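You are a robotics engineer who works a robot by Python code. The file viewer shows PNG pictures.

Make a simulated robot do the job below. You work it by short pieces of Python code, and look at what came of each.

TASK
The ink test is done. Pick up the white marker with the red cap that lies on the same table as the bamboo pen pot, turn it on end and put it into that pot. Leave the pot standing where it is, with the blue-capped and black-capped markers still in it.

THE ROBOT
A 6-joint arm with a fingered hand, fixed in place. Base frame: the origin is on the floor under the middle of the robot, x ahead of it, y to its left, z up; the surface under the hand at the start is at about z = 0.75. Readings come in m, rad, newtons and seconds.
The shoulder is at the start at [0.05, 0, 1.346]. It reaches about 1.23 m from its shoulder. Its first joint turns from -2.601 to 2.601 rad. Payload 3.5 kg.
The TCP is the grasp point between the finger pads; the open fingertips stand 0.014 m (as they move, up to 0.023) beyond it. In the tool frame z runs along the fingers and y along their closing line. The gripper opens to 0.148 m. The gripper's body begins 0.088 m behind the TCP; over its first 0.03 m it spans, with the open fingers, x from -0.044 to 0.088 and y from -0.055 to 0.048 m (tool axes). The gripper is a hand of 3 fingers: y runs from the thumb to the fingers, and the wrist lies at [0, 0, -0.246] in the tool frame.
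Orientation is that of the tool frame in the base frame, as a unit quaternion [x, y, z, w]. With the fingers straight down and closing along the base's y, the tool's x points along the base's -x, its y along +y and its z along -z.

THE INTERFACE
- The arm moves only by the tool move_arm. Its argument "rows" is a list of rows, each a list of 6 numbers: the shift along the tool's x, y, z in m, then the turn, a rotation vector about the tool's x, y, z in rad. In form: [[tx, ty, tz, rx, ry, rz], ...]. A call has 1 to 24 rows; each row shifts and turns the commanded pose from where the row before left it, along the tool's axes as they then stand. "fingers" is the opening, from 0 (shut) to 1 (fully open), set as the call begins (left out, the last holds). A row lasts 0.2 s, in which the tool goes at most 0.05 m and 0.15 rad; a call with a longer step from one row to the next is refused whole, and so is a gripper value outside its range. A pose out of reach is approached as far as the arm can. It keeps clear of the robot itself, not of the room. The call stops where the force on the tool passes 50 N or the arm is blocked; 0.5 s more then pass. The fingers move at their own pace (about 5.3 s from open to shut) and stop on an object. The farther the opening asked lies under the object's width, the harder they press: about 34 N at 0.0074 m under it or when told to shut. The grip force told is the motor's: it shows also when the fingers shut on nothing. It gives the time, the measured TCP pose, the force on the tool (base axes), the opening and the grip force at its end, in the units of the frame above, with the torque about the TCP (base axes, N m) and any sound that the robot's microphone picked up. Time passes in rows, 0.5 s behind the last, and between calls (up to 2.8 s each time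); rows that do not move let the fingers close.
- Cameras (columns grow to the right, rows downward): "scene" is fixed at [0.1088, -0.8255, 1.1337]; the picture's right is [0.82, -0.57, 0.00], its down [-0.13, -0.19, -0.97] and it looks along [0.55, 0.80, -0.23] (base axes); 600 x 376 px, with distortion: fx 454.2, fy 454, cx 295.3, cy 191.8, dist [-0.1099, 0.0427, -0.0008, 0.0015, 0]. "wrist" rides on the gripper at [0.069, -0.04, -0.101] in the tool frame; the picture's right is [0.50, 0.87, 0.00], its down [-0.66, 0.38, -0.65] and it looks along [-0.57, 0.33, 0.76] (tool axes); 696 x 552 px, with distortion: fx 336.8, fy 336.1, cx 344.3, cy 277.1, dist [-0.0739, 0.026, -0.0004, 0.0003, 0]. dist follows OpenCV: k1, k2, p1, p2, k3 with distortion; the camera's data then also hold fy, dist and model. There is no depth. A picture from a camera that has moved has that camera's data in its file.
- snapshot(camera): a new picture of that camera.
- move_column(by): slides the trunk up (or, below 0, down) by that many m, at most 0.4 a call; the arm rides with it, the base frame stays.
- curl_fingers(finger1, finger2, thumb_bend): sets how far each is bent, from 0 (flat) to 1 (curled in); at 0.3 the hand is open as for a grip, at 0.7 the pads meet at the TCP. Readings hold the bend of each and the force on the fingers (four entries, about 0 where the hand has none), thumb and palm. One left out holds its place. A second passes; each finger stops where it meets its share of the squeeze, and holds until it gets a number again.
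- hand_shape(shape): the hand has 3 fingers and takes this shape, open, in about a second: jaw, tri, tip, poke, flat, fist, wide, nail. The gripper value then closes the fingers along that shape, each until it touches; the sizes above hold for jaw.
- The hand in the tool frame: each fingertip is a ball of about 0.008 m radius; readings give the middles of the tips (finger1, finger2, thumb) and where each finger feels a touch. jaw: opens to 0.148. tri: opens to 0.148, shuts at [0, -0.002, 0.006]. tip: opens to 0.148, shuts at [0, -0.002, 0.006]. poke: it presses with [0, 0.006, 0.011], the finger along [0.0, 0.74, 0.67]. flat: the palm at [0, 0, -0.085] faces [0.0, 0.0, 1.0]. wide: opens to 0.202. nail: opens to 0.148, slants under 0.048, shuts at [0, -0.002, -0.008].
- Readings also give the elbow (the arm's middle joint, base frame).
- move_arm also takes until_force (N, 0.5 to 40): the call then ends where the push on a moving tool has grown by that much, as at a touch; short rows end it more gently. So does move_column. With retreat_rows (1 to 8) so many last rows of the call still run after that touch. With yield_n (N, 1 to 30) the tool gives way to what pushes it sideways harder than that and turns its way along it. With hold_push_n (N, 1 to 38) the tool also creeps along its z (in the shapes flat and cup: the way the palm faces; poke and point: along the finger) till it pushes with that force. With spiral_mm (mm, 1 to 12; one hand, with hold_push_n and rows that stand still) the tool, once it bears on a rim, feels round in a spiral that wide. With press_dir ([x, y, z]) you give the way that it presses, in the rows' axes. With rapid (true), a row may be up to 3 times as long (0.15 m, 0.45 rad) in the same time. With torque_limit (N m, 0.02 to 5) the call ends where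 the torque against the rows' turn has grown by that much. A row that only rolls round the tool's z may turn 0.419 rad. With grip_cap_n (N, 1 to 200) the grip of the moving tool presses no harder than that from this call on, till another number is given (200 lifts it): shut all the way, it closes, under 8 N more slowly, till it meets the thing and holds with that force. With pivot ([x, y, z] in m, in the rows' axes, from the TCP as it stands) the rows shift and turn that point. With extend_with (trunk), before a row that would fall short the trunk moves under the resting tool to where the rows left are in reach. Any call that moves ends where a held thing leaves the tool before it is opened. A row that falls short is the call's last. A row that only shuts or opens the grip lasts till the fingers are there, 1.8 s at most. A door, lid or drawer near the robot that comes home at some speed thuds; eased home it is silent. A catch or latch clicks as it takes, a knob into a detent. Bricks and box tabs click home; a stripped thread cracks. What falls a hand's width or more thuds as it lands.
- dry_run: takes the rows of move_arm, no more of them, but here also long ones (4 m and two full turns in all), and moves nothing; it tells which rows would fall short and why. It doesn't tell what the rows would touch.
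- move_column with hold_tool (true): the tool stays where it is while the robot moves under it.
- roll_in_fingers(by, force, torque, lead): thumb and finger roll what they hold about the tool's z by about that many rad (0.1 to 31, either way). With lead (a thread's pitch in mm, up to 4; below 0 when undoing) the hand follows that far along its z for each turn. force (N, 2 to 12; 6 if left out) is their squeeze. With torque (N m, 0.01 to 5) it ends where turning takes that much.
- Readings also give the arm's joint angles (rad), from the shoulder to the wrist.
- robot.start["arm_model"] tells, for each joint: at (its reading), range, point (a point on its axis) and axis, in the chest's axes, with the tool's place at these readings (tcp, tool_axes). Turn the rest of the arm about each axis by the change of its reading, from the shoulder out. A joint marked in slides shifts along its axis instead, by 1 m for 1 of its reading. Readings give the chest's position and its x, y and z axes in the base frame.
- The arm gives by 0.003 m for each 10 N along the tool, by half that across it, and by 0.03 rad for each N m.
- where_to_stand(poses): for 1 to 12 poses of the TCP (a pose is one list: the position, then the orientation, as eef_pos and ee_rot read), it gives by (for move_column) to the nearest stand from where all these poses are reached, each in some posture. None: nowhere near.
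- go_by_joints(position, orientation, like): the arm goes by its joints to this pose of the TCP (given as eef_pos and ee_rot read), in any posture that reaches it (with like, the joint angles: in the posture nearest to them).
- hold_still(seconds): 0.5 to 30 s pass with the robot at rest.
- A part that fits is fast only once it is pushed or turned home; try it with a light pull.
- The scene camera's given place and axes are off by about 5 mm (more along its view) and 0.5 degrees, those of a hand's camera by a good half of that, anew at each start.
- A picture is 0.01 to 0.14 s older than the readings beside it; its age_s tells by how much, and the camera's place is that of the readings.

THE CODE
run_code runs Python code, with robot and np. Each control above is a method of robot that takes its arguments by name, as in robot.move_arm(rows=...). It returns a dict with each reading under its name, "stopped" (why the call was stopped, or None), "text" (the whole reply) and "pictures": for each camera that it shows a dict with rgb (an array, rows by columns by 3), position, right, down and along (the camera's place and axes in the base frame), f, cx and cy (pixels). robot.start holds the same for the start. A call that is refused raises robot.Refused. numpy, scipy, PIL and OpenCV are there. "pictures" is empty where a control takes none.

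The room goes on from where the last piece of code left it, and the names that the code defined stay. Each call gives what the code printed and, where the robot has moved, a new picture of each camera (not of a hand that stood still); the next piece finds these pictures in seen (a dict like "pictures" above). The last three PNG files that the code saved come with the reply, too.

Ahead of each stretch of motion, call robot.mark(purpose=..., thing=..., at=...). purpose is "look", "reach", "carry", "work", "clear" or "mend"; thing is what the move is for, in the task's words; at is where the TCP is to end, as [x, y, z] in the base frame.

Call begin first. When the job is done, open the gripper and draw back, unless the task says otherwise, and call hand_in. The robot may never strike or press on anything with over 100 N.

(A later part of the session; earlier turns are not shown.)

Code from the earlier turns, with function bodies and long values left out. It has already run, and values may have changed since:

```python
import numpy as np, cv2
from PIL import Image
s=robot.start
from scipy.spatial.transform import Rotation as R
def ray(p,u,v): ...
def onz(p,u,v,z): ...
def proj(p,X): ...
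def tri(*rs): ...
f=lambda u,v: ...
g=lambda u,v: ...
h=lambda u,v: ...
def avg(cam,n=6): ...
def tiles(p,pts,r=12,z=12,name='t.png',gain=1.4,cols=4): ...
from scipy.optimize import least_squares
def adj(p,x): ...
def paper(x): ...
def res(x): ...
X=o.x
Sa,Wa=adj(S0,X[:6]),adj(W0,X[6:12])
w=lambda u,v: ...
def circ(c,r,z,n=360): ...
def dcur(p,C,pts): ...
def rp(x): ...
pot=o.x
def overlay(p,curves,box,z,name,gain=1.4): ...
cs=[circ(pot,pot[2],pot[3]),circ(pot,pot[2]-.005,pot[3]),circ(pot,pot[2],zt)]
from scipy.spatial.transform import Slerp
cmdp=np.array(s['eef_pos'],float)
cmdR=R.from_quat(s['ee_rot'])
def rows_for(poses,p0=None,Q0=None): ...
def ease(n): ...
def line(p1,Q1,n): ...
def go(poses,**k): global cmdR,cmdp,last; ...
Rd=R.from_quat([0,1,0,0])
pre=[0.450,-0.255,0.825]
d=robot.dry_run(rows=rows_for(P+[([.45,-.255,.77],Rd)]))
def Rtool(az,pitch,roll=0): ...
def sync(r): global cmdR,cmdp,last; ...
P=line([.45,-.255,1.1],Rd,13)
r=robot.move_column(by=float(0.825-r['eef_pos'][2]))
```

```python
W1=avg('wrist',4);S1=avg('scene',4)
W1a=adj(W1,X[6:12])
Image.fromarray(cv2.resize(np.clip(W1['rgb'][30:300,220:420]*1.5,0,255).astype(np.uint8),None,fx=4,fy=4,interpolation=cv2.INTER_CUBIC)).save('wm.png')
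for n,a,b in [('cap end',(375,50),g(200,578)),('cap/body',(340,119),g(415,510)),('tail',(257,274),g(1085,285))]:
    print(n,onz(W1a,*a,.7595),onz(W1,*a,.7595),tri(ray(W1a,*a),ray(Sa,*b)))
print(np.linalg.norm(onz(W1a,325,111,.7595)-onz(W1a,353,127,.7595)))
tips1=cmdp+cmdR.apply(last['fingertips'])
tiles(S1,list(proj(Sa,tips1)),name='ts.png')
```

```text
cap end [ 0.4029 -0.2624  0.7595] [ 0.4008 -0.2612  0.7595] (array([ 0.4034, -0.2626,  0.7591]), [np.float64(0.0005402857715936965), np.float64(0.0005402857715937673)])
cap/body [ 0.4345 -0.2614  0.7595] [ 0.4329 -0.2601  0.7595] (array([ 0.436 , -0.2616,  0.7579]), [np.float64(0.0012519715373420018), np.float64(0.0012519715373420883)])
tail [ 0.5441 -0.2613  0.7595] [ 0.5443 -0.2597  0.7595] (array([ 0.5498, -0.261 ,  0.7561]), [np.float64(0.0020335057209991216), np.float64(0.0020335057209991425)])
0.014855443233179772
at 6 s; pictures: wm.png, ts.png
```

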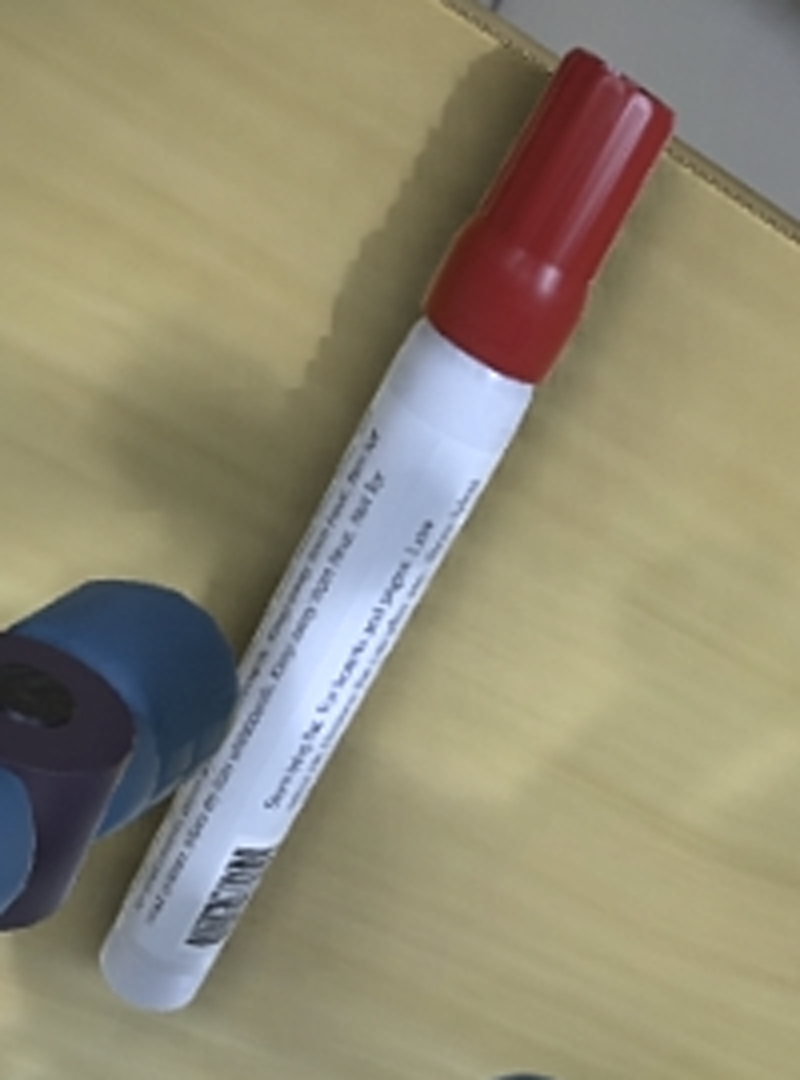

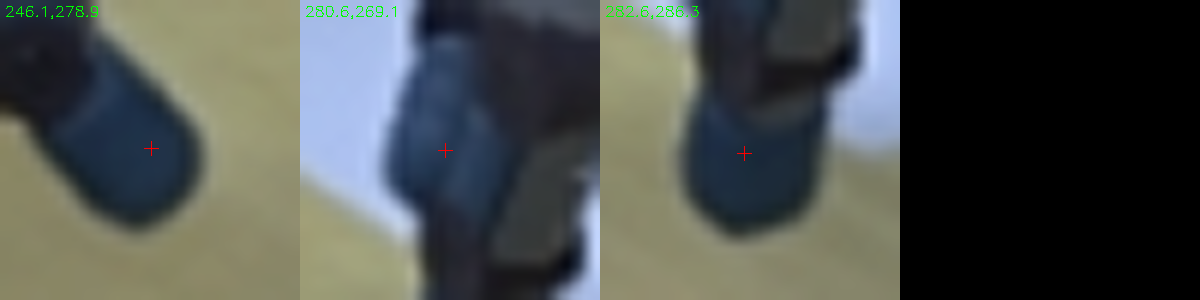

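```python
robot.mark(purpose='reach',thing='white marker with the red cap',at=[0.450,-0.2548,0.765])
r=go(line([.450,-.2548,cmdp[2]],Rd,3))
r=robot.move_column(by=-0.061,until_force=2.5);print(r['text']);sync(r)
```

```text
time_s: 7.4
eef_pos: [0.4495, -0.2517, 0.8276]
ee_rot: [0.0, 1.0, 0.0, 0.0]
force: [0.7, -0.1, -0.5]
wrist_torque: [0.0, 0.0, -0.01]
gripper_width: 0.0621
gripper_force: 0.0
shape: jaw
bend: [0.53, 0.53, 0.53]
finger forces: [0.0, 0.0, 0.0, 0.0, 0.1, 0.1]
fingertips: [[0.0342, 0.0187, 0.0062], [-0.0337, 0.0199, 0.0059], [0.0004, -0.0387, 0.006]]
joint angles: [0.564, 0.0, 0.021, 0.01, 0.0, -1.571, -2.135]
elbow: [0.3626, -0.1986, 1.0744]
joints allow a turn about the tool's z of: [5.061, -0.873]
trunk travel left (down, up): [-0.587, 0.383]
chest position: [-0.0003, 0.0007, 1.072]
chest axes: [[1.0, 0.0, 0.0001], [0.0, 1.0, 0.0], [-0.0001, 0.0, 1.0]]
time_s: 12.1
eef_pos: [0.4496, -0.2532, 0.7642]
ee_rot: [0.0, 1.0, 0.001, 0.0]
force: [0.1, -0.4, 3.6]
wrist_torque: [0.09, -0.02, -0.01]
gripper_width: 0.0619
gripper_force: 0.1
shape: jaw
bend: [0.53, 0.53, 0.53]
finger forces: [1.9, 2.1, 0.0, 0.0, 0.1, 0.2]
fingertips: [[0.0342, 0.0187, 0.0062], [-0.0337, 0.0199, 0.0059], [0.0004, -0.0387, 0.006]]
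touch: [[0.0343, 0.0194, 0.0152], [-0.0338, 0.0188, 0.0152], -]
joint angles: [0.565, 0.0, 0.021, 0.01, 0.002, -1.571, -2.136]
elbow: [0.3649, -0.1989, 1.012]
trunk travel left (down, up): [-0.526, 0.444]
chest position: [-0.0011, -0.0002, 1.0113]
chest axes: [[1.0, 0.0, 0.0002], [0.0, 1.0, -0.0001], [-0.0002, 0.0001, 1.0]]
stopped: the force on the tool changed by as much as was asked; the commanded pose is now the measured one
at 12 s; pictures: scene, wrist
```

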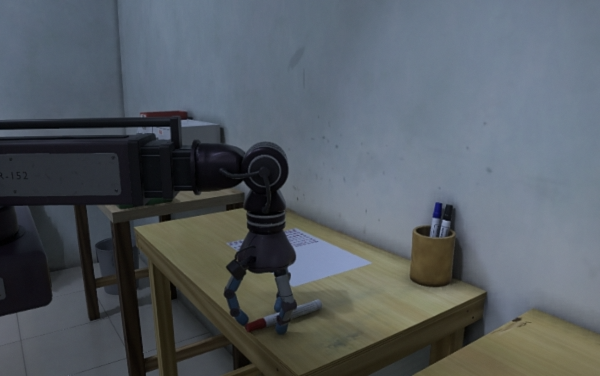

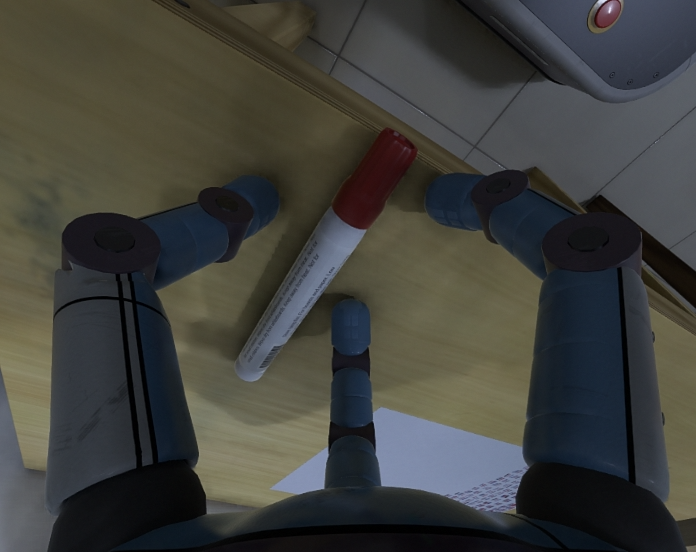

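```python
robot.mark(purpose='reach',thing='white marker with the red cap',at=[0.4496,-0.2532,0.7645])
r=robot.move_arm(rows=[[0]*6],fingers=0.0,grip_cap_n=12);print(r['text']);sync(r)
```

```text
time_s: 15.3
eef_pos: [0.4495, -0.2534, 0.7641]
ee_rot: [0.0, 1.0, 0.0, 0.0]
force: [-0.1, -0.1, -0.2]
mean force: [0.64, 0.44, 3.77]
wrist_torque: [0.01, 0.0, 0.02]
gripper_width: 0.0211
gripper_force: 11.8
shape: jaw
bend: [0.7, 0.71, 0.63]
finger forces: [5.1, 7.4, 0.0, 0.0, 11.8, 0.0]
fingertips: [[0.009, 0.0065, 0.0023], [-0.0059, 0.0081, 0.003], [0.0005, -0.02, 0.0062]]
touch: [[0.0073, 0.0021, 0.0025], [-0.0056, 0.0019, 0.0039], [0.0001, -0.0152, 0.0045]]
joint angles: [0.565, 0.0, 0.021, 0.01, 0.0, -1.571, -2.135]
elbow: [0.3671, -0.1984, 1.0093]
joints allow a turn about the tool's z of: [5.061, -0.873]
trunk travel left (down, up): [-0.526, 0.444]
chest position: [-0.001, -0.0003, 1.0112]
chest axes: [[1.0, -0.0002, 0.0], [0.0002, 1.0, 0.0], [0.0, 0.0, 1.0]]
at 15 s; pictures: scene, wrist
```

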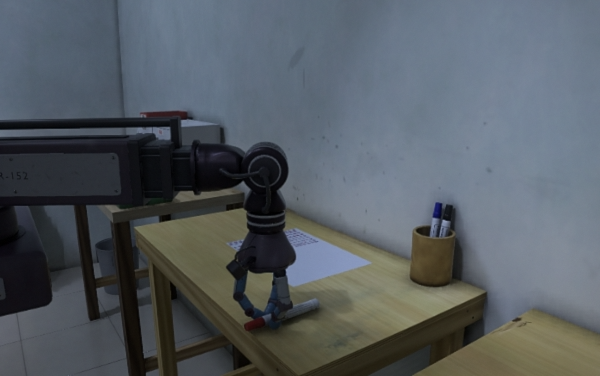

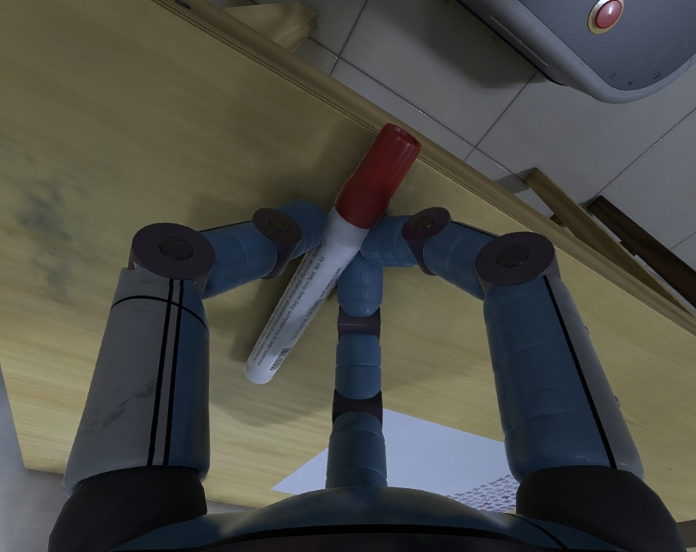

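```python
def crop(p,box,z,name,gain=1.5,curves=()):
    overlay(p,curves,box,z,name,float(gain))
W2=adj(avg('wrist',4),X[6:12]);S2=adj(avg('scene',4),X[:6])
crop(W2,(220,110,460,400),4,'wm.png');crop(S2,(225,265,335,345),10,'sm.png')
```

```text
at 15 s; pictures: wm.png, sm.png
```

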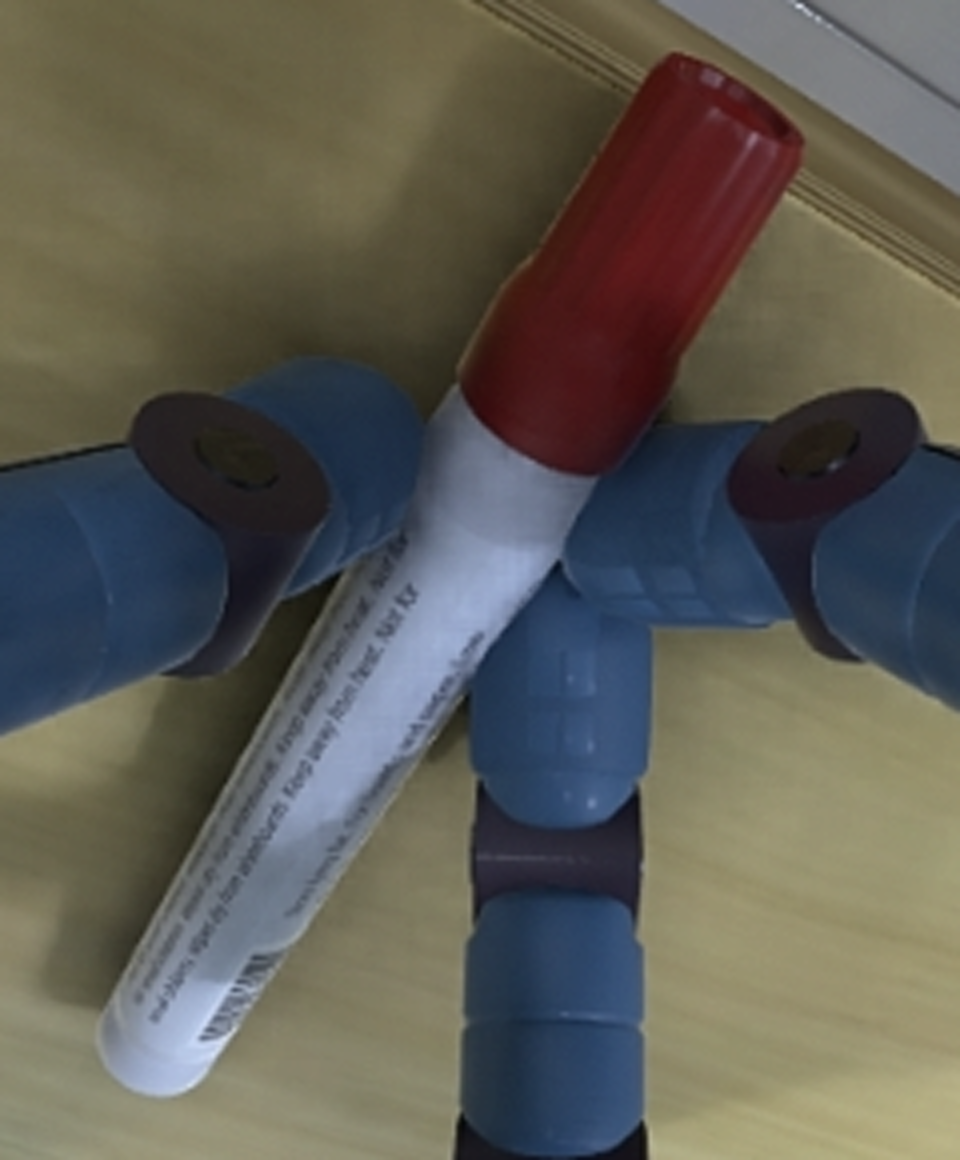

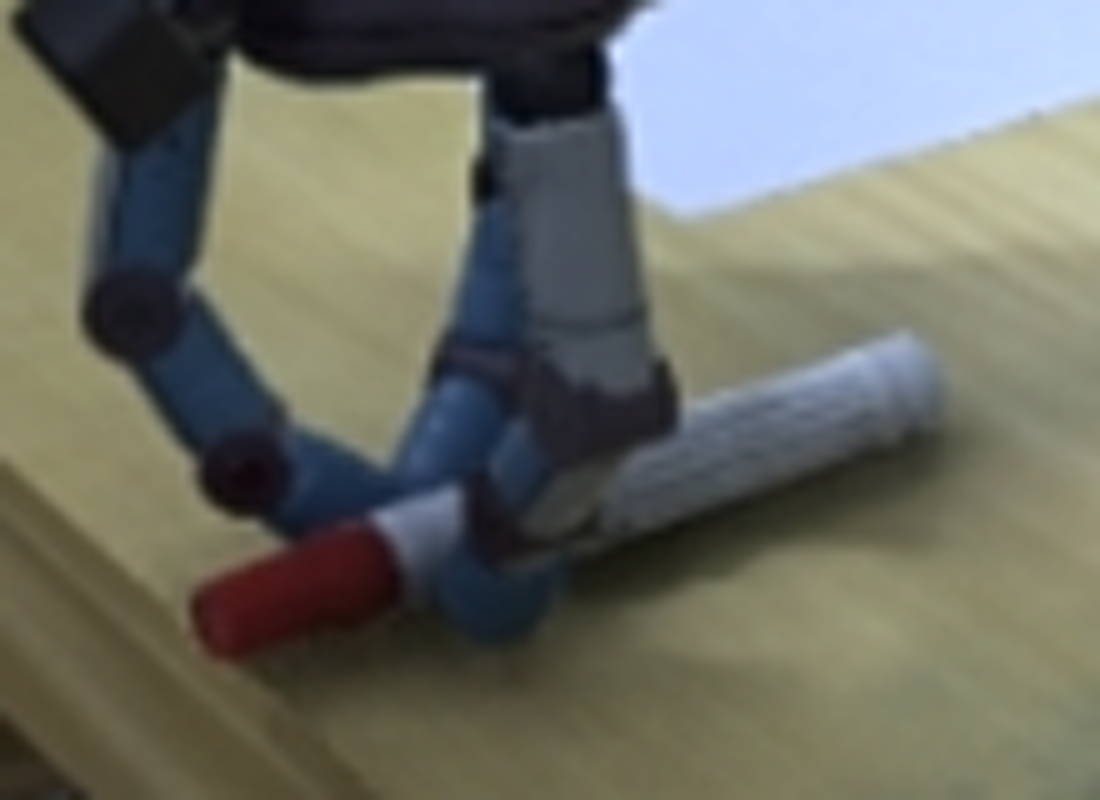

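```python
def px(box,z): return lambda u,v:(box[0]+(u+.5)/z-.5,box[1]+(v+.5)/z-.5)
a=px((220,110),4);b=px((225,265),10)
tool=lambda P:cmdR.inv().apply(np.array(P)-cmdp)
for n,u,v in [('cap end',a(735,100),b(208,630)),('cap/body',a(538,410),b(380,562)),('tail',a(155,1048),b(925,372))]:
    P,e=tri(ray(W2,*u),ray(S2,*v));print(n,P,tool(P),e[0])
def plane(p,a,b):
    o,d1=ray(p,*a);_,d2=ray(p,*b);n=np.cross(d1,d2);n/=np.linalg.norm(n);return n,n@o
def axis_at(pl1,pl2,z): return np.linalg.solve(np.array([pl1[0],pl2[0],[0,0,1]]),[pl1[1],pl2[1],z])
bl=(plane(Sa,h(488,130),h(438,465)),plane(Wa,w(0,800),w(295,605)))
bk=(plane(Sa,h(595,150),h(535,465)),plane(Wa,w(0,650),w(255,510)))
for n,m in(('blue',bl),('black',bk)): print(n,[axis_at(*m,z)-[pot[0],pot[1],0] for z in(.76,.8,.85,.9)])
am=s['arm_model']
def fk(q,cz):
    p=np.array(am['tcp'],float);Q=R.from_matrix(np.array(am['tool_axes']).T)
    for i in range(6,-1,-1):
        ax=np.array(am['axis'][i],float);dq=q[i]-am['at'][i]
        if not ax.any(): continue
        ax/=np.linalg.norm(ax)
        if am['slides'][i]: p=p+ax*dq
        else:
            T=R.from_rotvec(ax*dq);c=np.array(am['point'][i]);p=c+T.apply(p-c);Q=T*Q
    return p+[0,0,cz],Q
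q0=np.array(last['joint angles']);print(fk(q0,1.011)[0],fk(q0,1.011)[1].as_quat())
for q in ([.28,0,.06,.05,-1.78,-.3,-2.94],[.37,0,.06,.05,0,-.14,1.571]):
    p,Q=fk(q,1.04);print(p,'\n',Q.as_matrix())
```

```text
cap end [ 0.4014 -0.2627  0.76  ] [ 0.0481 -0.0093  0.0041] 0.0009147607981169404
cap/body [ 0.4324 -0.2621  0.7611] [ 0.0171 -0.0087  0.003 ] 0.001827891492801166
tail [ 0.5499 -0.2541  0.7564] [-0.1004 -0.0007  0.0077] 0.0013816192788249596
blue [array([0.0102, 0.012 , 0.76  ]), array([0.0159, 0.0129, 0.8   ]), array([0.023 , 0.0141, 0.85  ]), array([0.0301, 0.0153, 0.9   ])]
black [array([ 0.0116, -0.0066,  0.76  ]), array([ 0.0178, -0.007 ,  0.8   ]), array([ 0.0255, -0.0075,  0.85  ]), array([ 0.0332, -0.0081,  0.9   ])]
[ 0.4478 -0.2522  0.7654] [ 0.0004  1.      0.0001 -0.0001]
[ 0.7846 -0.2854  1.0551] 
 [[-0.0523 -0.5429  0.8381]
 [ 0.0321 -0.8398 -0.542 ]
 [ 0.9981 -0.0014  0.0614]]
[ 0.7897 -0.287   1.0057] 
 [[ 0.1301 -0.3617  0.9232]
 [-0.0506 -0.9323 -0.3582]
 [ 0.9902 -0.0001 -0.1396]]
at 15 s; pictures: none, as the robot has not moved
```

```python
tailT=np.array([-0.099,-0.001,0.005]);capT=np.array([0.048,-0.009,0.002])
def trap(n,ra=4,rb=5):
    v=np.array([min(1,(i+.5)/ra,(n-i-.5)/rb) for i in range(n)]);v=np.sin(v*np.pi/2);return np.cumsum(v)/v.sum()
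def sweep(q0,p0,Q0,tgt,qw=(-1.72,-.33,-2.93)):
    pf,Qf=fk(q0,0);off=p0-pf
    def F(q):
        p,Q=fk(q,0);return p+off,Q
    def mk(x): return np.array([x[0],0,x[1],q0[3],*qw])
    def rr(x):
        p,Q=F(mk(x));return (p+Q.apply(tailT))[:2]-tgt
    q1=mk(least_squares(rr,[.28,.1]).x)
    tw=np.r_[trap(23,3,5),1];ta=ease(24);out=[]
    for u,v in zip(tw,ta):
        q=q0.copy();q[4:]+=(q1-q0)[4:]*u;q[:4]+=(q1-q0)[:4]*v;out.append(F(q))
    return out,q1
tgt=pot[:2]+[-0.013,-0.001]
P,q1=sweep(q0,cmdp+[0,0,.025],cmdR,tgt);print(q1)
rows=np.array(rows_for(P,cmdp+[0,0,.025],cmdR))
for (p,Q),r_ in zip(P,rows):
    t=p+Q.apply(tailT);print(p,t,round((p+Q.apply(capT))[2],3),round(np.linalg.norm(t[:2]-pot[:2]),3),round(np.linalg.norm(r_[:3]),3),round(np.linalg.norm(r_[3:]),3))
print(robot.dry_run(rows=rows.tolist())['text'])
```

```text
[ 0.2851  0.      0.0971  0.01   -1.72   -0.33   -2.93  ]
[ 0.4506 -0.2597  0.7892] [ 0.5496 -0.2598  0.7843] 0.787 0.256 0.006 0.029
[ 0.4538 -0.2769  0.7904] [ 0.5528 -0.2739  0.7857] 0.789 0.251 0.018 0.082
[ 0.4591 -0.2998  0.7941] [ 0.5578 -0.2922  0.789 ] 0.794 0.245 0.024 0.114
[ 0.4662 -0.3222  0.8006] [ 0.5643 -0.3093  0.7941] 0.802 0.239 0.024 0.121
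[ 0.4753 -0.3429  0.8096] [ 0.5723 -0.3244  0.8007] 0.814 0.233 0.024 0.124
[ 0.4865 -0.3615  0.8208] [ 0.5819 -0.3374  0.8087] 0.827 0.226 0.024 0.127
[ 0.4997 -0.3778  0.8341] [ 0.5928 -0.3481  0.8178] 0.844 0.217 0.025 0.129
[ 0.5148 -0.3914  0.8492] [ 0.6051 -0.3565  0.8277] 0.862 0.208 0.025 0.132
[ 0.5318 -0.4021  0.8657] [ 0.6185 -0.3626  0.8384] 0.882 0.197 0.026 0.134
[ 0.5504 -0.4097  0.8834] [ 0.6329 -0.3664  0.8495] 0.904 0.185 0.027 0.136
[ 0.5704 -0.4141  0.9018] [ 0.6479 -0.3679  0.8608] 0.926 0.172 0.028 0.138
[ 0.5915 -0.4151  0.9206] [ 0.6635 -0.3672  0.8721] 0.949 0.158 0.028 0.139
[ 0.6132 -0.4129  0.9393] [ 0.6792 -0.3646  0.8833] 0.972 0.142 0.029 0.14
[ 0.6353 -0.4074  0.9576] [ 0.6949 -0.3601  0.8941] 0.994 0.127 0.029 0.141
[ 0.6574 -0.399   0.9751] [ 0.7103 -0.3541  0.9043] 1.015 0.11 0.029 0.142
[ 0.6791 -0.3878  0.9915] [ 0.7251 -0.3469  0.9138] 1.034 0.094 0.029 0.142
[ 0.6999 -0.3743  1.0063] [ 0.7391 -0.3387  0.9226] 1.051 0.078 0.029 0.143
[ 0.7196 -0.3589  1.0194] [ 0.7521 -0.3299  0.9304] 1.066 0.062 0.028 0.143
[ 0.7378 -0.3422  1.0304] [ 0.7637 -0.3209  0.9371] 1.079 0.048 0.027 0.141
[ 0.7533 -0.3259  1.0383] [ 0.7736 -0.3123  0.9422] 1.087 0.035 0.024 0.127
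[ 0.7653 -0.3118  1.0433] [ 0.7813 -0.305   0.9457] 1.092 0.024 0.019 0.101
[ 0.7732 -0.3019  1.0458] [ 0.7866 -0.2994  0.9476] 1.094 0.017 0.013 0.066
[ 0.7769 -0.2972  1.0466] [ 0.7895 -0.2963  0.9482] 1.095 0.014 0.006 0.024
[ 0.7777 -0.2963  1.0466] [ 0.7902 -0.2954  0.9482] 1.095 0.013 0.001 0.001
every row is in reach
fingertips at the last pose, as now bent (base frame): [[0.774, -0.303, 1.031], [0.776, -0.304, 1.016], [0.794, -0.283, 1.024]]
at 15 s; pictures: scene, wrist
```

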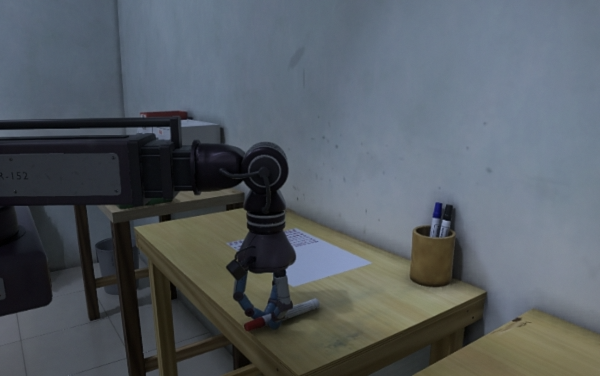

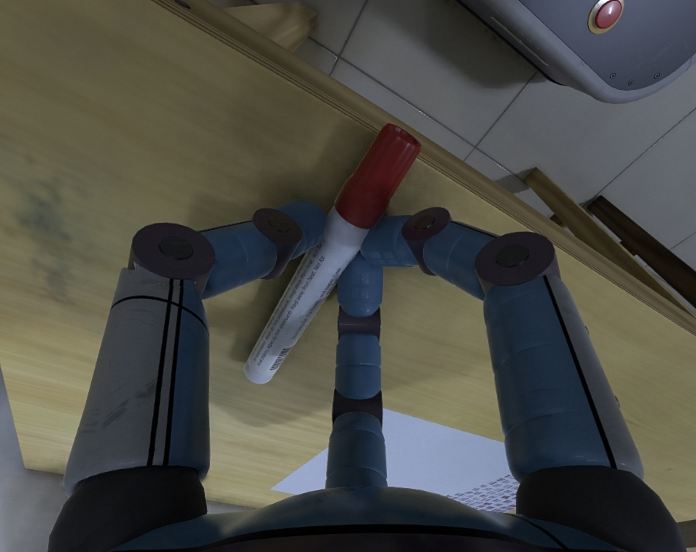

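```python
robot.mark(purpose='carry',thing='white marker with the red cap',at=[0.4495,-0.2534,0.79])
r=robot.move_column(by=0.025);print(r['text']);sync(r)
```

```text
time_s: 16.2
eef_pos: [0.448, -0.2522, 0.7898]
ee_rot: [0.0, 1.0, 0.0, 0.0]
force: [-0.2, 0.0, 0.8]
wrist_torque: [0.04, 0.02, 0.02]
gripper_width: 0.0205
gripper_force: 12.3
shape: jaw
bend: [0.7, 0.7, 0.63]
finger forces: [5.2, 9.2, 0.1, 0.0, 14.2, 0.0]
fingertips: [[0.0096, 0.0058, 0.0019], [-0.0074, 0.006, 0.0032], [0.0005, -0.02, 0.0062]]
touch: [[0.0088, 0.0008, 0.0026], [-0.0062, 0.0007, 0.0037], [-0.0002, -0.0147, 0.0054]]
joint angles: [0.565, 0.0, 0.021, 0.01, 0.0, -1.571, -2.136]
elbow: [0.3656, -0.1991, 1.0355]
trunk travel left (down, up): [-0.551, 0.419]
chest position: [-0.0001, 0.0011, 1.0358]
chest axes: [[1.0, 0.0, 0.0], [0.0, 1.0, 0.0], [0.0, 0.0, 1.0]]
at 16 s; pictures: scene, wrist
```

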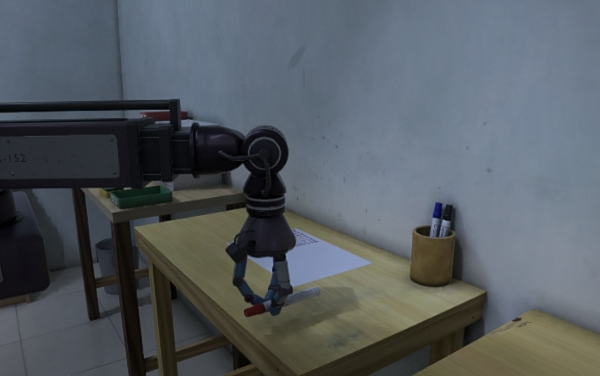

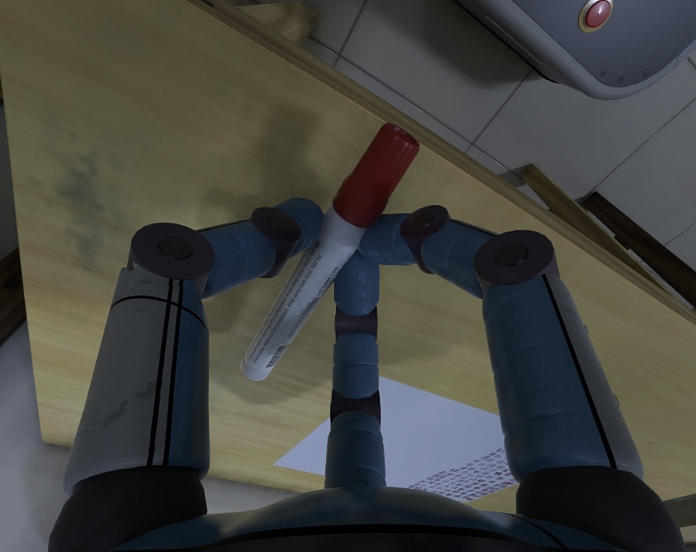

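```python
tailT=np.array([-0.099,-0.004,0.006])
P,q1=sweep(np.array(last['joint angles']),cmdp,cmdR,tgt,qw=(-1.72,-.33,-2.95))
rr_=np.array(rows_for(P));print(np.linalg.norm(rr_[:,3:],axis=1).max(),P[-1][0])
d=robot.dry_run(rows=rr_.tolist());print(d['text'])
if 'every row is in reach' in d['text']:
    robot.mark(purpose='carry',thing='white marker with the red cap',at=[float(v) for v in P[-1][0]])
    r=go(P)
```

```text
0.1433709679581751 [ 0.7763 -0.2965  1.0473]
every row is in reach
fingertips at the last pose, as now bent (base frame): [[0.775, -0.304, 1.056], [0.777, -0.304, 1.04], [0.794, -0.285, 1.049]]
time_s: 21.4
eef_pos: [0.7775, -0.2978, 1.0488]
ee_rot: [0.652, -0.226, 0.695, 0.2]
force: [0.1, 0.2, -0.6]
wrist_torque: [0.02, 0.01, 0.03]
gripper_width: 0.021
gripper_force: 11.9
shape: jaw
bend: [0.7, 0.71, 0.63]
finger forces: [5.7, 9.1, 0.0, 0.0, 14.7, 0.1]
fingertips: [[0.0101, 0.0059, 0.0024], [-0.0062, 0.0058, 0.0033], [0.0001, -0.0209, 0.0065]]
touch: [[0.0088, 0.0001, 0.0042], [-0.0066, 0.0005, 0.0042], [-0.0001, -0.0158, 0.0046]]
joint angles: [0.288, 0.0, 0.059, 0.051, -1.717, -0.328, -2.951]
elbow: [0.4814, -0.1282, 1.035]
joints allow a turn about the tool's z of: [5.934, 0.0]
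trunk travel left (down, up): [-0.551, 0.419]
chest position: [-0.0001, 0.0011, 1.0358]
chest axes: [[1.0, 0.0, 0.0], [0.0, 1.0, 0.0], [0.0, 0.0, 1.0]]
at 21 s; pictures: scene, wrist
```

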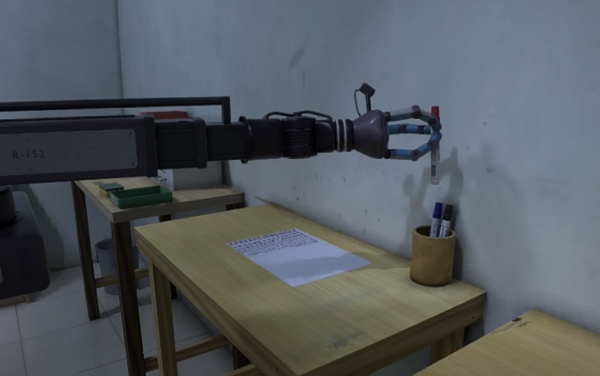

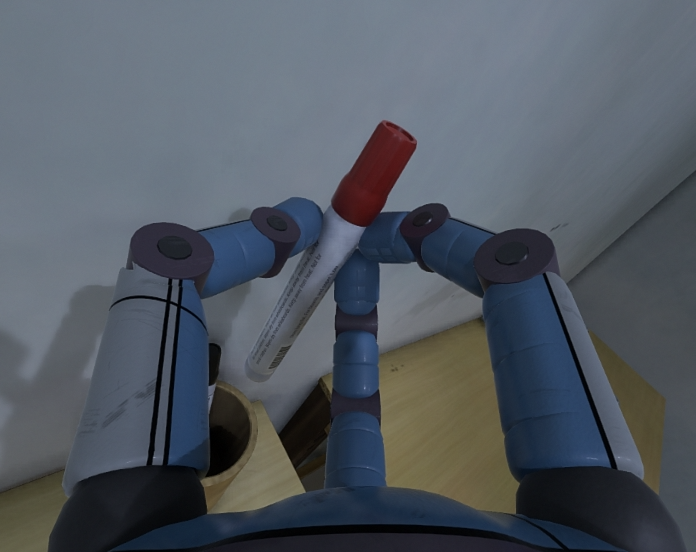

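```python
W3=adj(avg('wrist',4),X[6:12]);S3=adj(avg('scene',4),X[:6])
tl=cmdp+cmdR.apply(tailT);cp=cmdp+cmdR.apply(capT);print(tl,cp)
cv_=cs+[np.array([cp,tl]),np.linspace(tl,[tl[0],tl[1],.85],10),circ(tl,.0085,.85)]
crop(W3,(130,320,330,520),5,'wm.png',1.8,cv_);crop(S3,(370,90,480,300),6,'sm.png',1.6,cv_)
crop(S3,(370,90,460,200),10,'sm2.png',1.8)
```

```text
[ 0.7902 -0.2954  0.949 ] [ 0.7798 -0.2909  1.0957]
at 21 s; pictures: wm.png, sm.png, sm2.png
```

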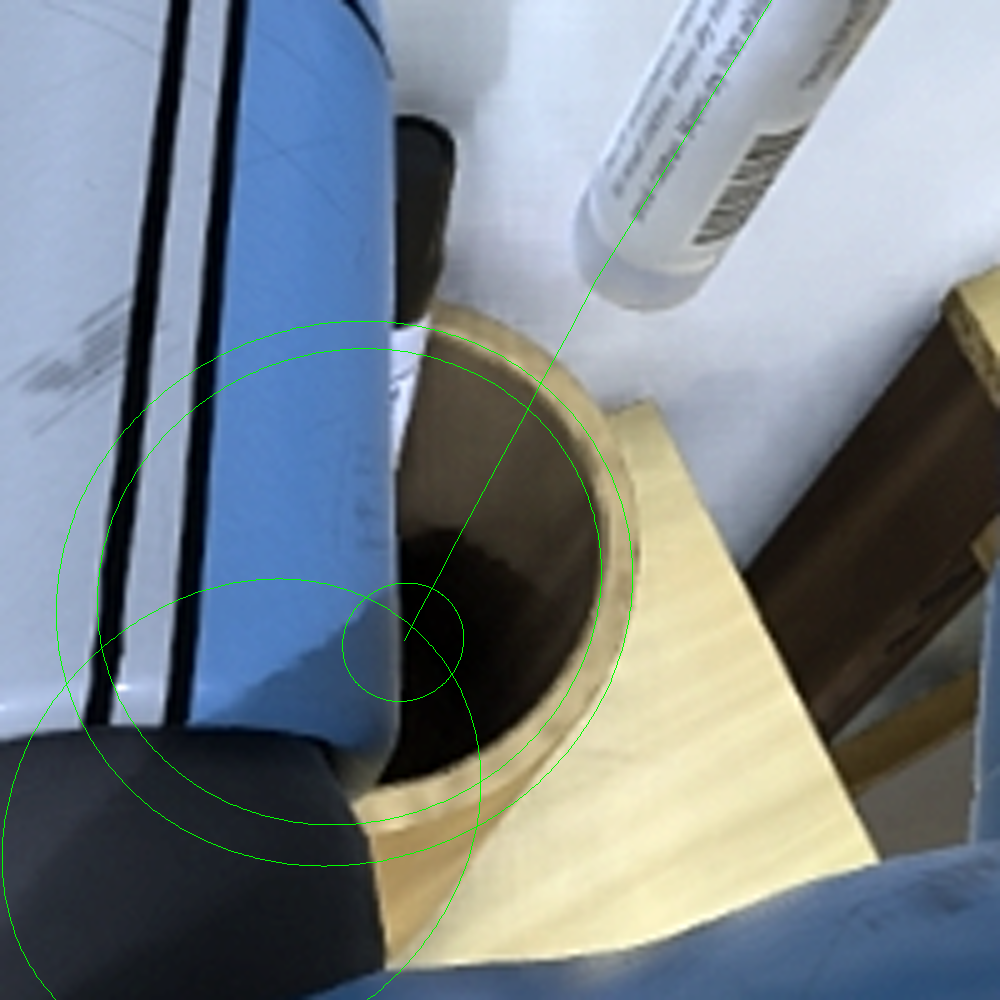

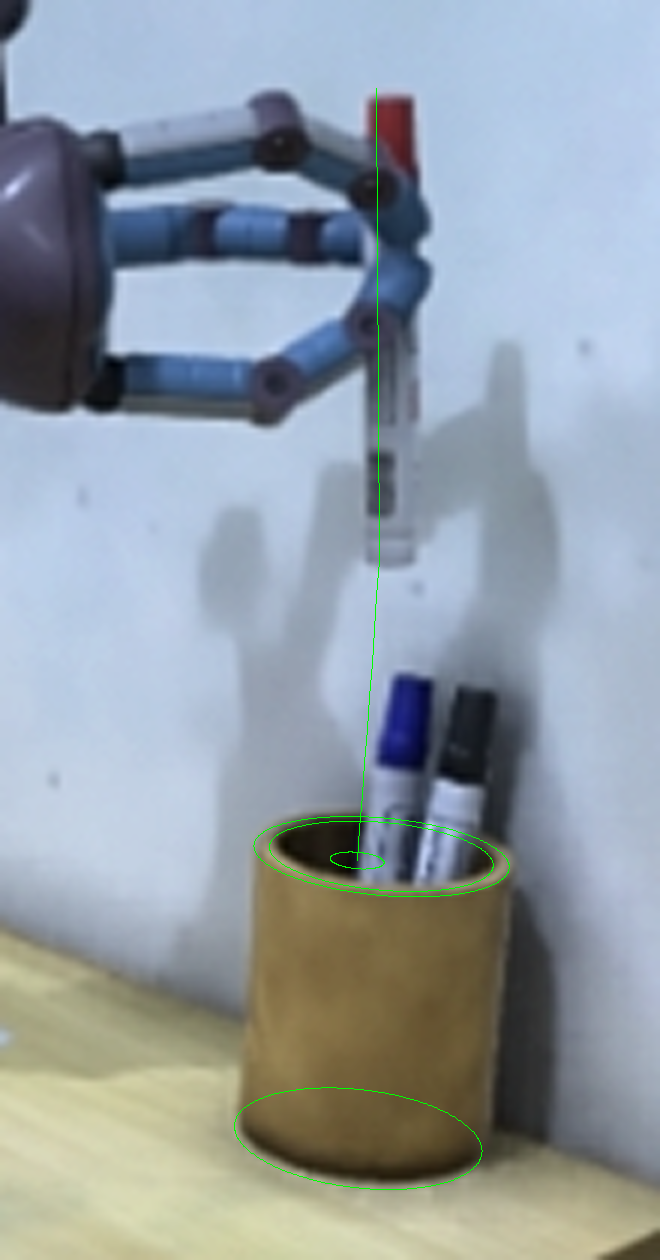

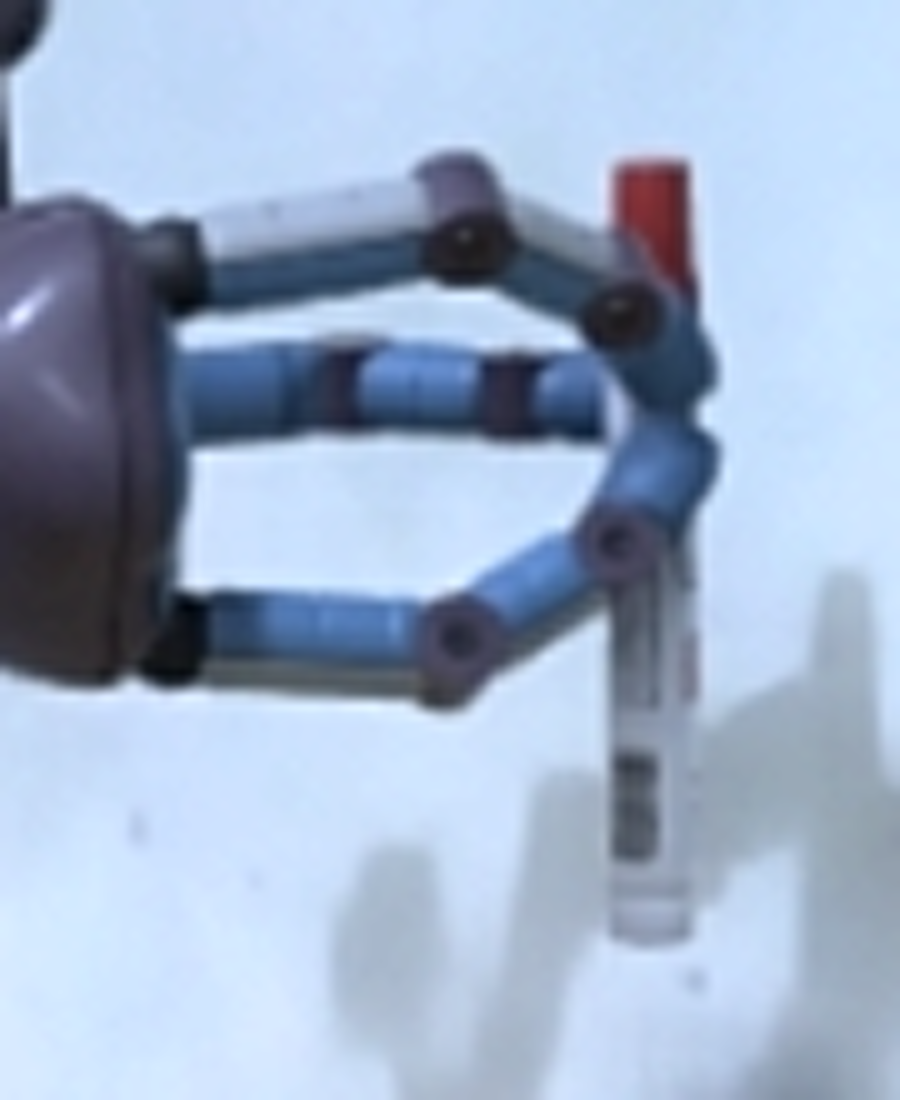

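```python
robot.mark(purpose='carry',thing='white marker with the red cap',at=[0.7775,-0.2978,0.898])
r=robot.move_column(by=-0.085);print(r['text']);sync(r)
W4=adj(avg('wrist',3),X[6:12]);S4=adj(avg('scene',3),X[:6])
tl=cmdp+cmdR.apply(tailT);cp=cmdp+cmdR.apply(capT);print(tl,cp)
cv_=cs+[np.array([cp,tl]),circ(tl,.0085,.85)]
crop(W4,(130,250,350,470),5,'wm.png',1.8,cv_);crop(S4,(370,130,480,300),7,'sm.png',1.6,cv_)
```

```text
time_s: 22.9
eef_pos: [0.777, -0.298, 0.9631]
ee_rot: [0.651, -0.226, 0.696, 0.2]
force: [0.7, -0.5, -0.7]
wrist_torque: [0.0, -0.02, 0.04]
gripper_width: 0.021
gripper_force: 12.1
shape: jaw
bend: [0.7, 0.71, 0.63]
finger forces: [5.6, 9.2, 0.0, 0.0, 14.8, 0.0]
fingertips: [[0.0101, 0.0059, 0.0024], [-0.0062, 0.0058, 0.0033], [0.0001, -0.0209, 0.0065]]
touch: [[0.0101, 0.0003, 0.0029], [-0.0068, 0.001, 0.0046], [-0.0008, -0.0153, 0.005]]
joint angles: [0.288, 0.0, 0.059, 0.051, -1.724, -0.33, -2.944]
elbow: [0.4826, -0.1297, 0.9502]
trunk travel left (down, up): [-0.466, 0.504]
chest position: [0.0004, -0.0009, 0.9518]
chest axes: [[1.0, 0.0, 0.0], [0.0, 1.0, 0.0], [0.0, 0.0, 1.0]]
[ 0.7913 -0.2966  0.8649] [ 0.7803 -0.2926  1.0116]
at 23 s; pictures: scene, wrist, wm.png, sm.png
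```

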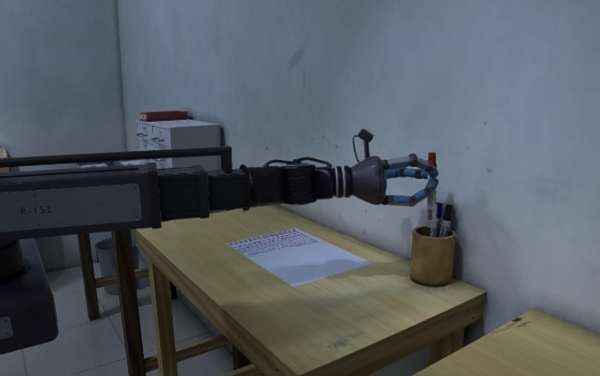

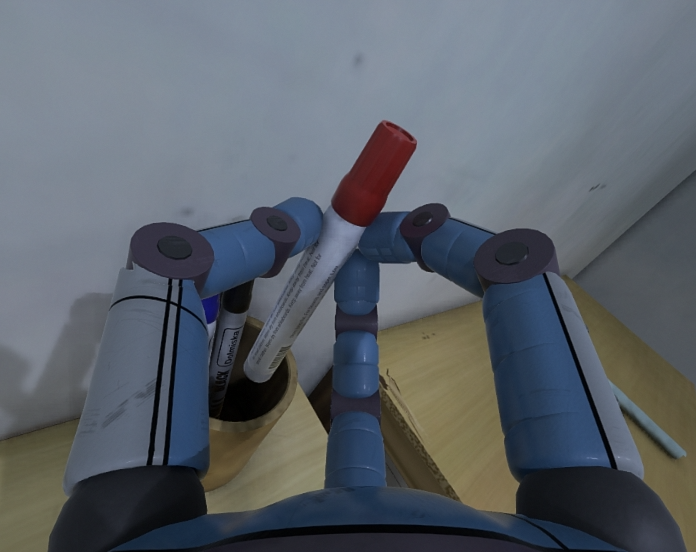

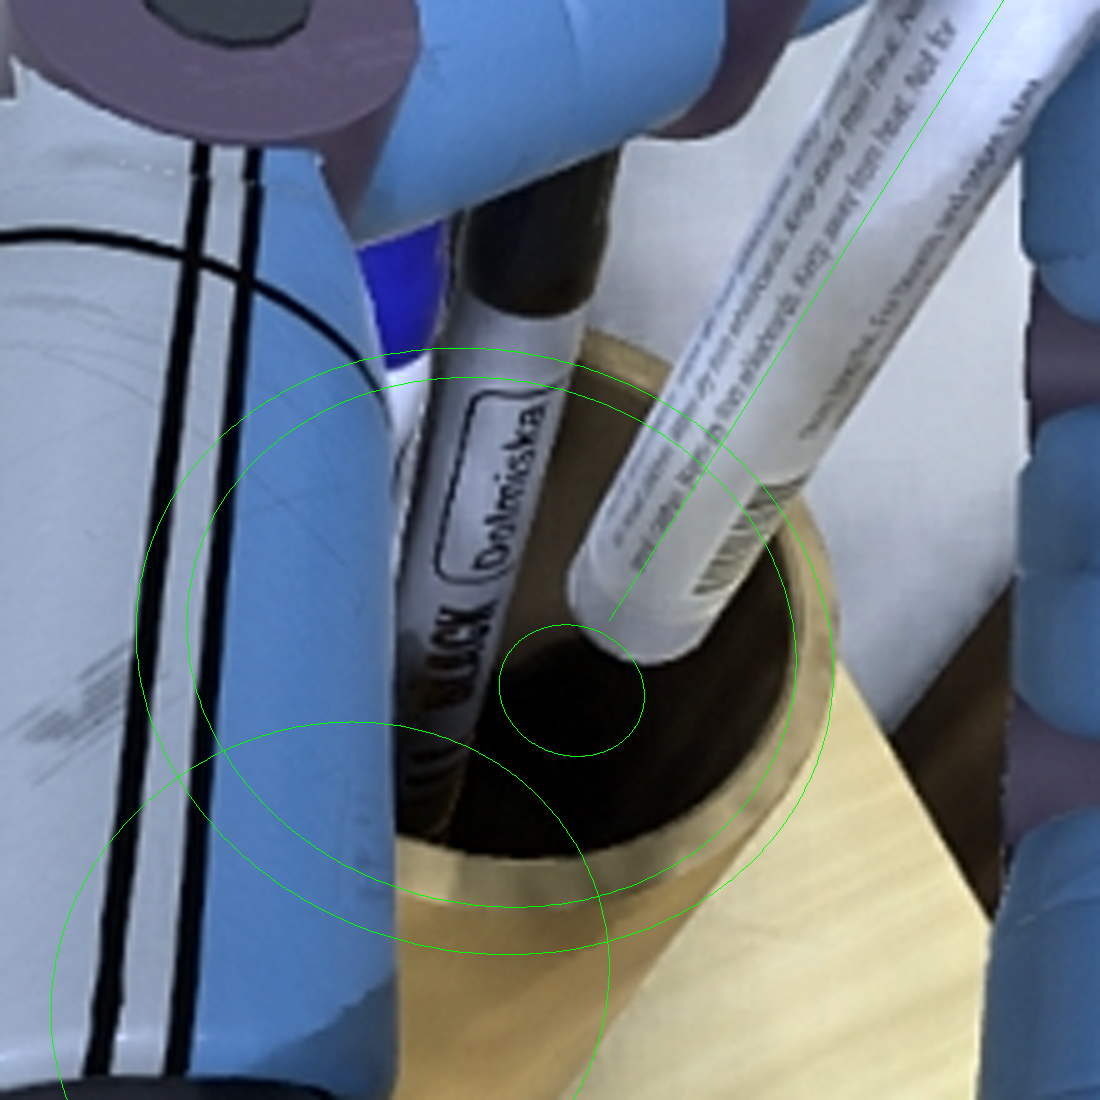

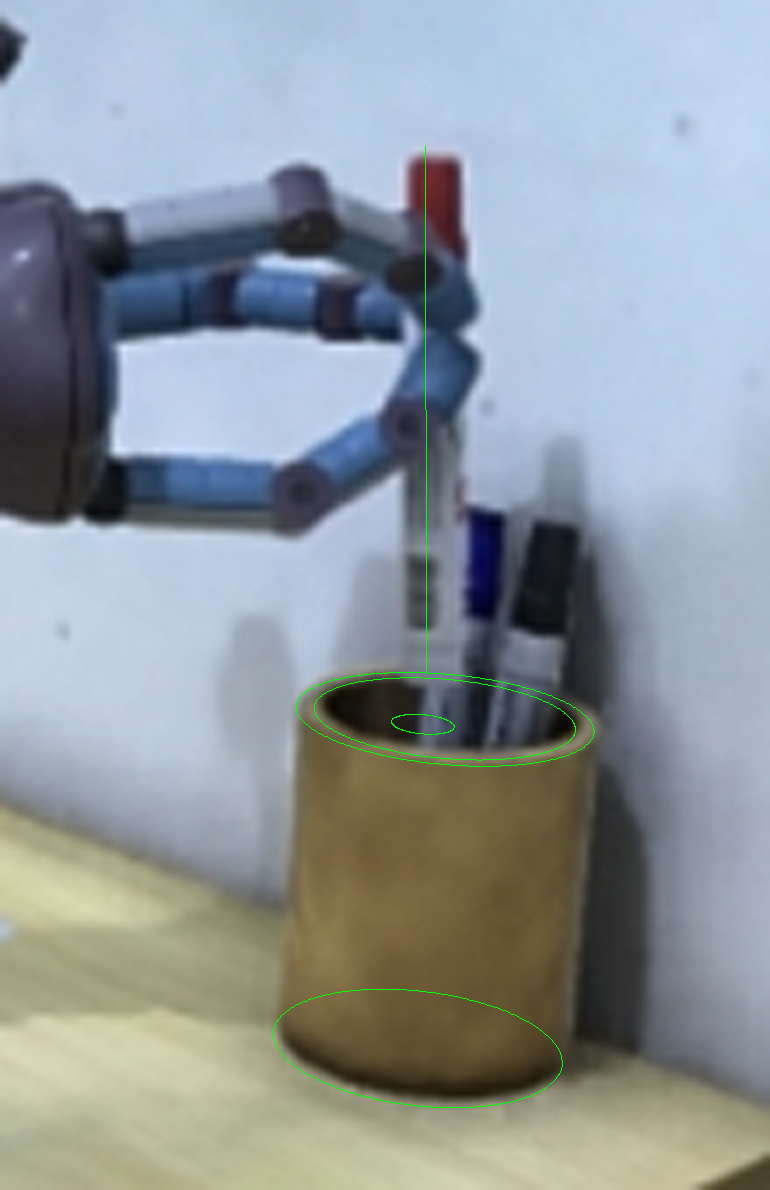

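```python
r=robot.move_column(by=-0.067,until_force=2.5);print(r['text']);sync(r)
W5=adj(avg('wrist',3),X[6:12]);S5=adj(avg('scene',3),X[:6])
crop(W5,(130,150,450,470),3,'wm.png',1.8);crop(S5,(370,160,480,300),8,'sm.png',1.6)
```

```text
time_s: 27.6
eef_pos: [0.7776, -0.2983, 0.8958]
ee_rot: [0.653, -0.226, 0.695, 0.2]
force: [0.1, 0.2, -0.5]
wrist_torque: [-0.01, 0.01, 0.04]
gripper_width: 0.021
gripper_force: 12.4
shape: jaw
bend: [0.7, 0.71, 0.63]
finger forces: [5.5, 9.2, 0.0, 0.1, 14.7, 0.0]
fingertips: [[0.0101, 0.0059, 0.0024], [-0.0062, 0.0058, 0.0033], [0.0001, -0.0209, 0.0065]]
touch: [[0.009, 0.0004, 0.0026], [-0.0076, 0.0009, 0.0043], [-0.0002, -0.016, 0.0049]]
joint angles: [0.288, 0.0, 0.059, 0.051, -1.712, -0.328, -2.955]
elbow: [0.4828, -0.1311, 0.8858]
trunk travel left (down, up): [-0.399, 0.571]
chest position: [-0.001, -0.0003, 0.8853]
chest axes: [[1.0, 0.0, 0.0], [0.0, 1.0, 0.0], [0.0, 0.0, 1.0]]
at 28 s; pictures: scene, wrist, wm.png, sm.png
```

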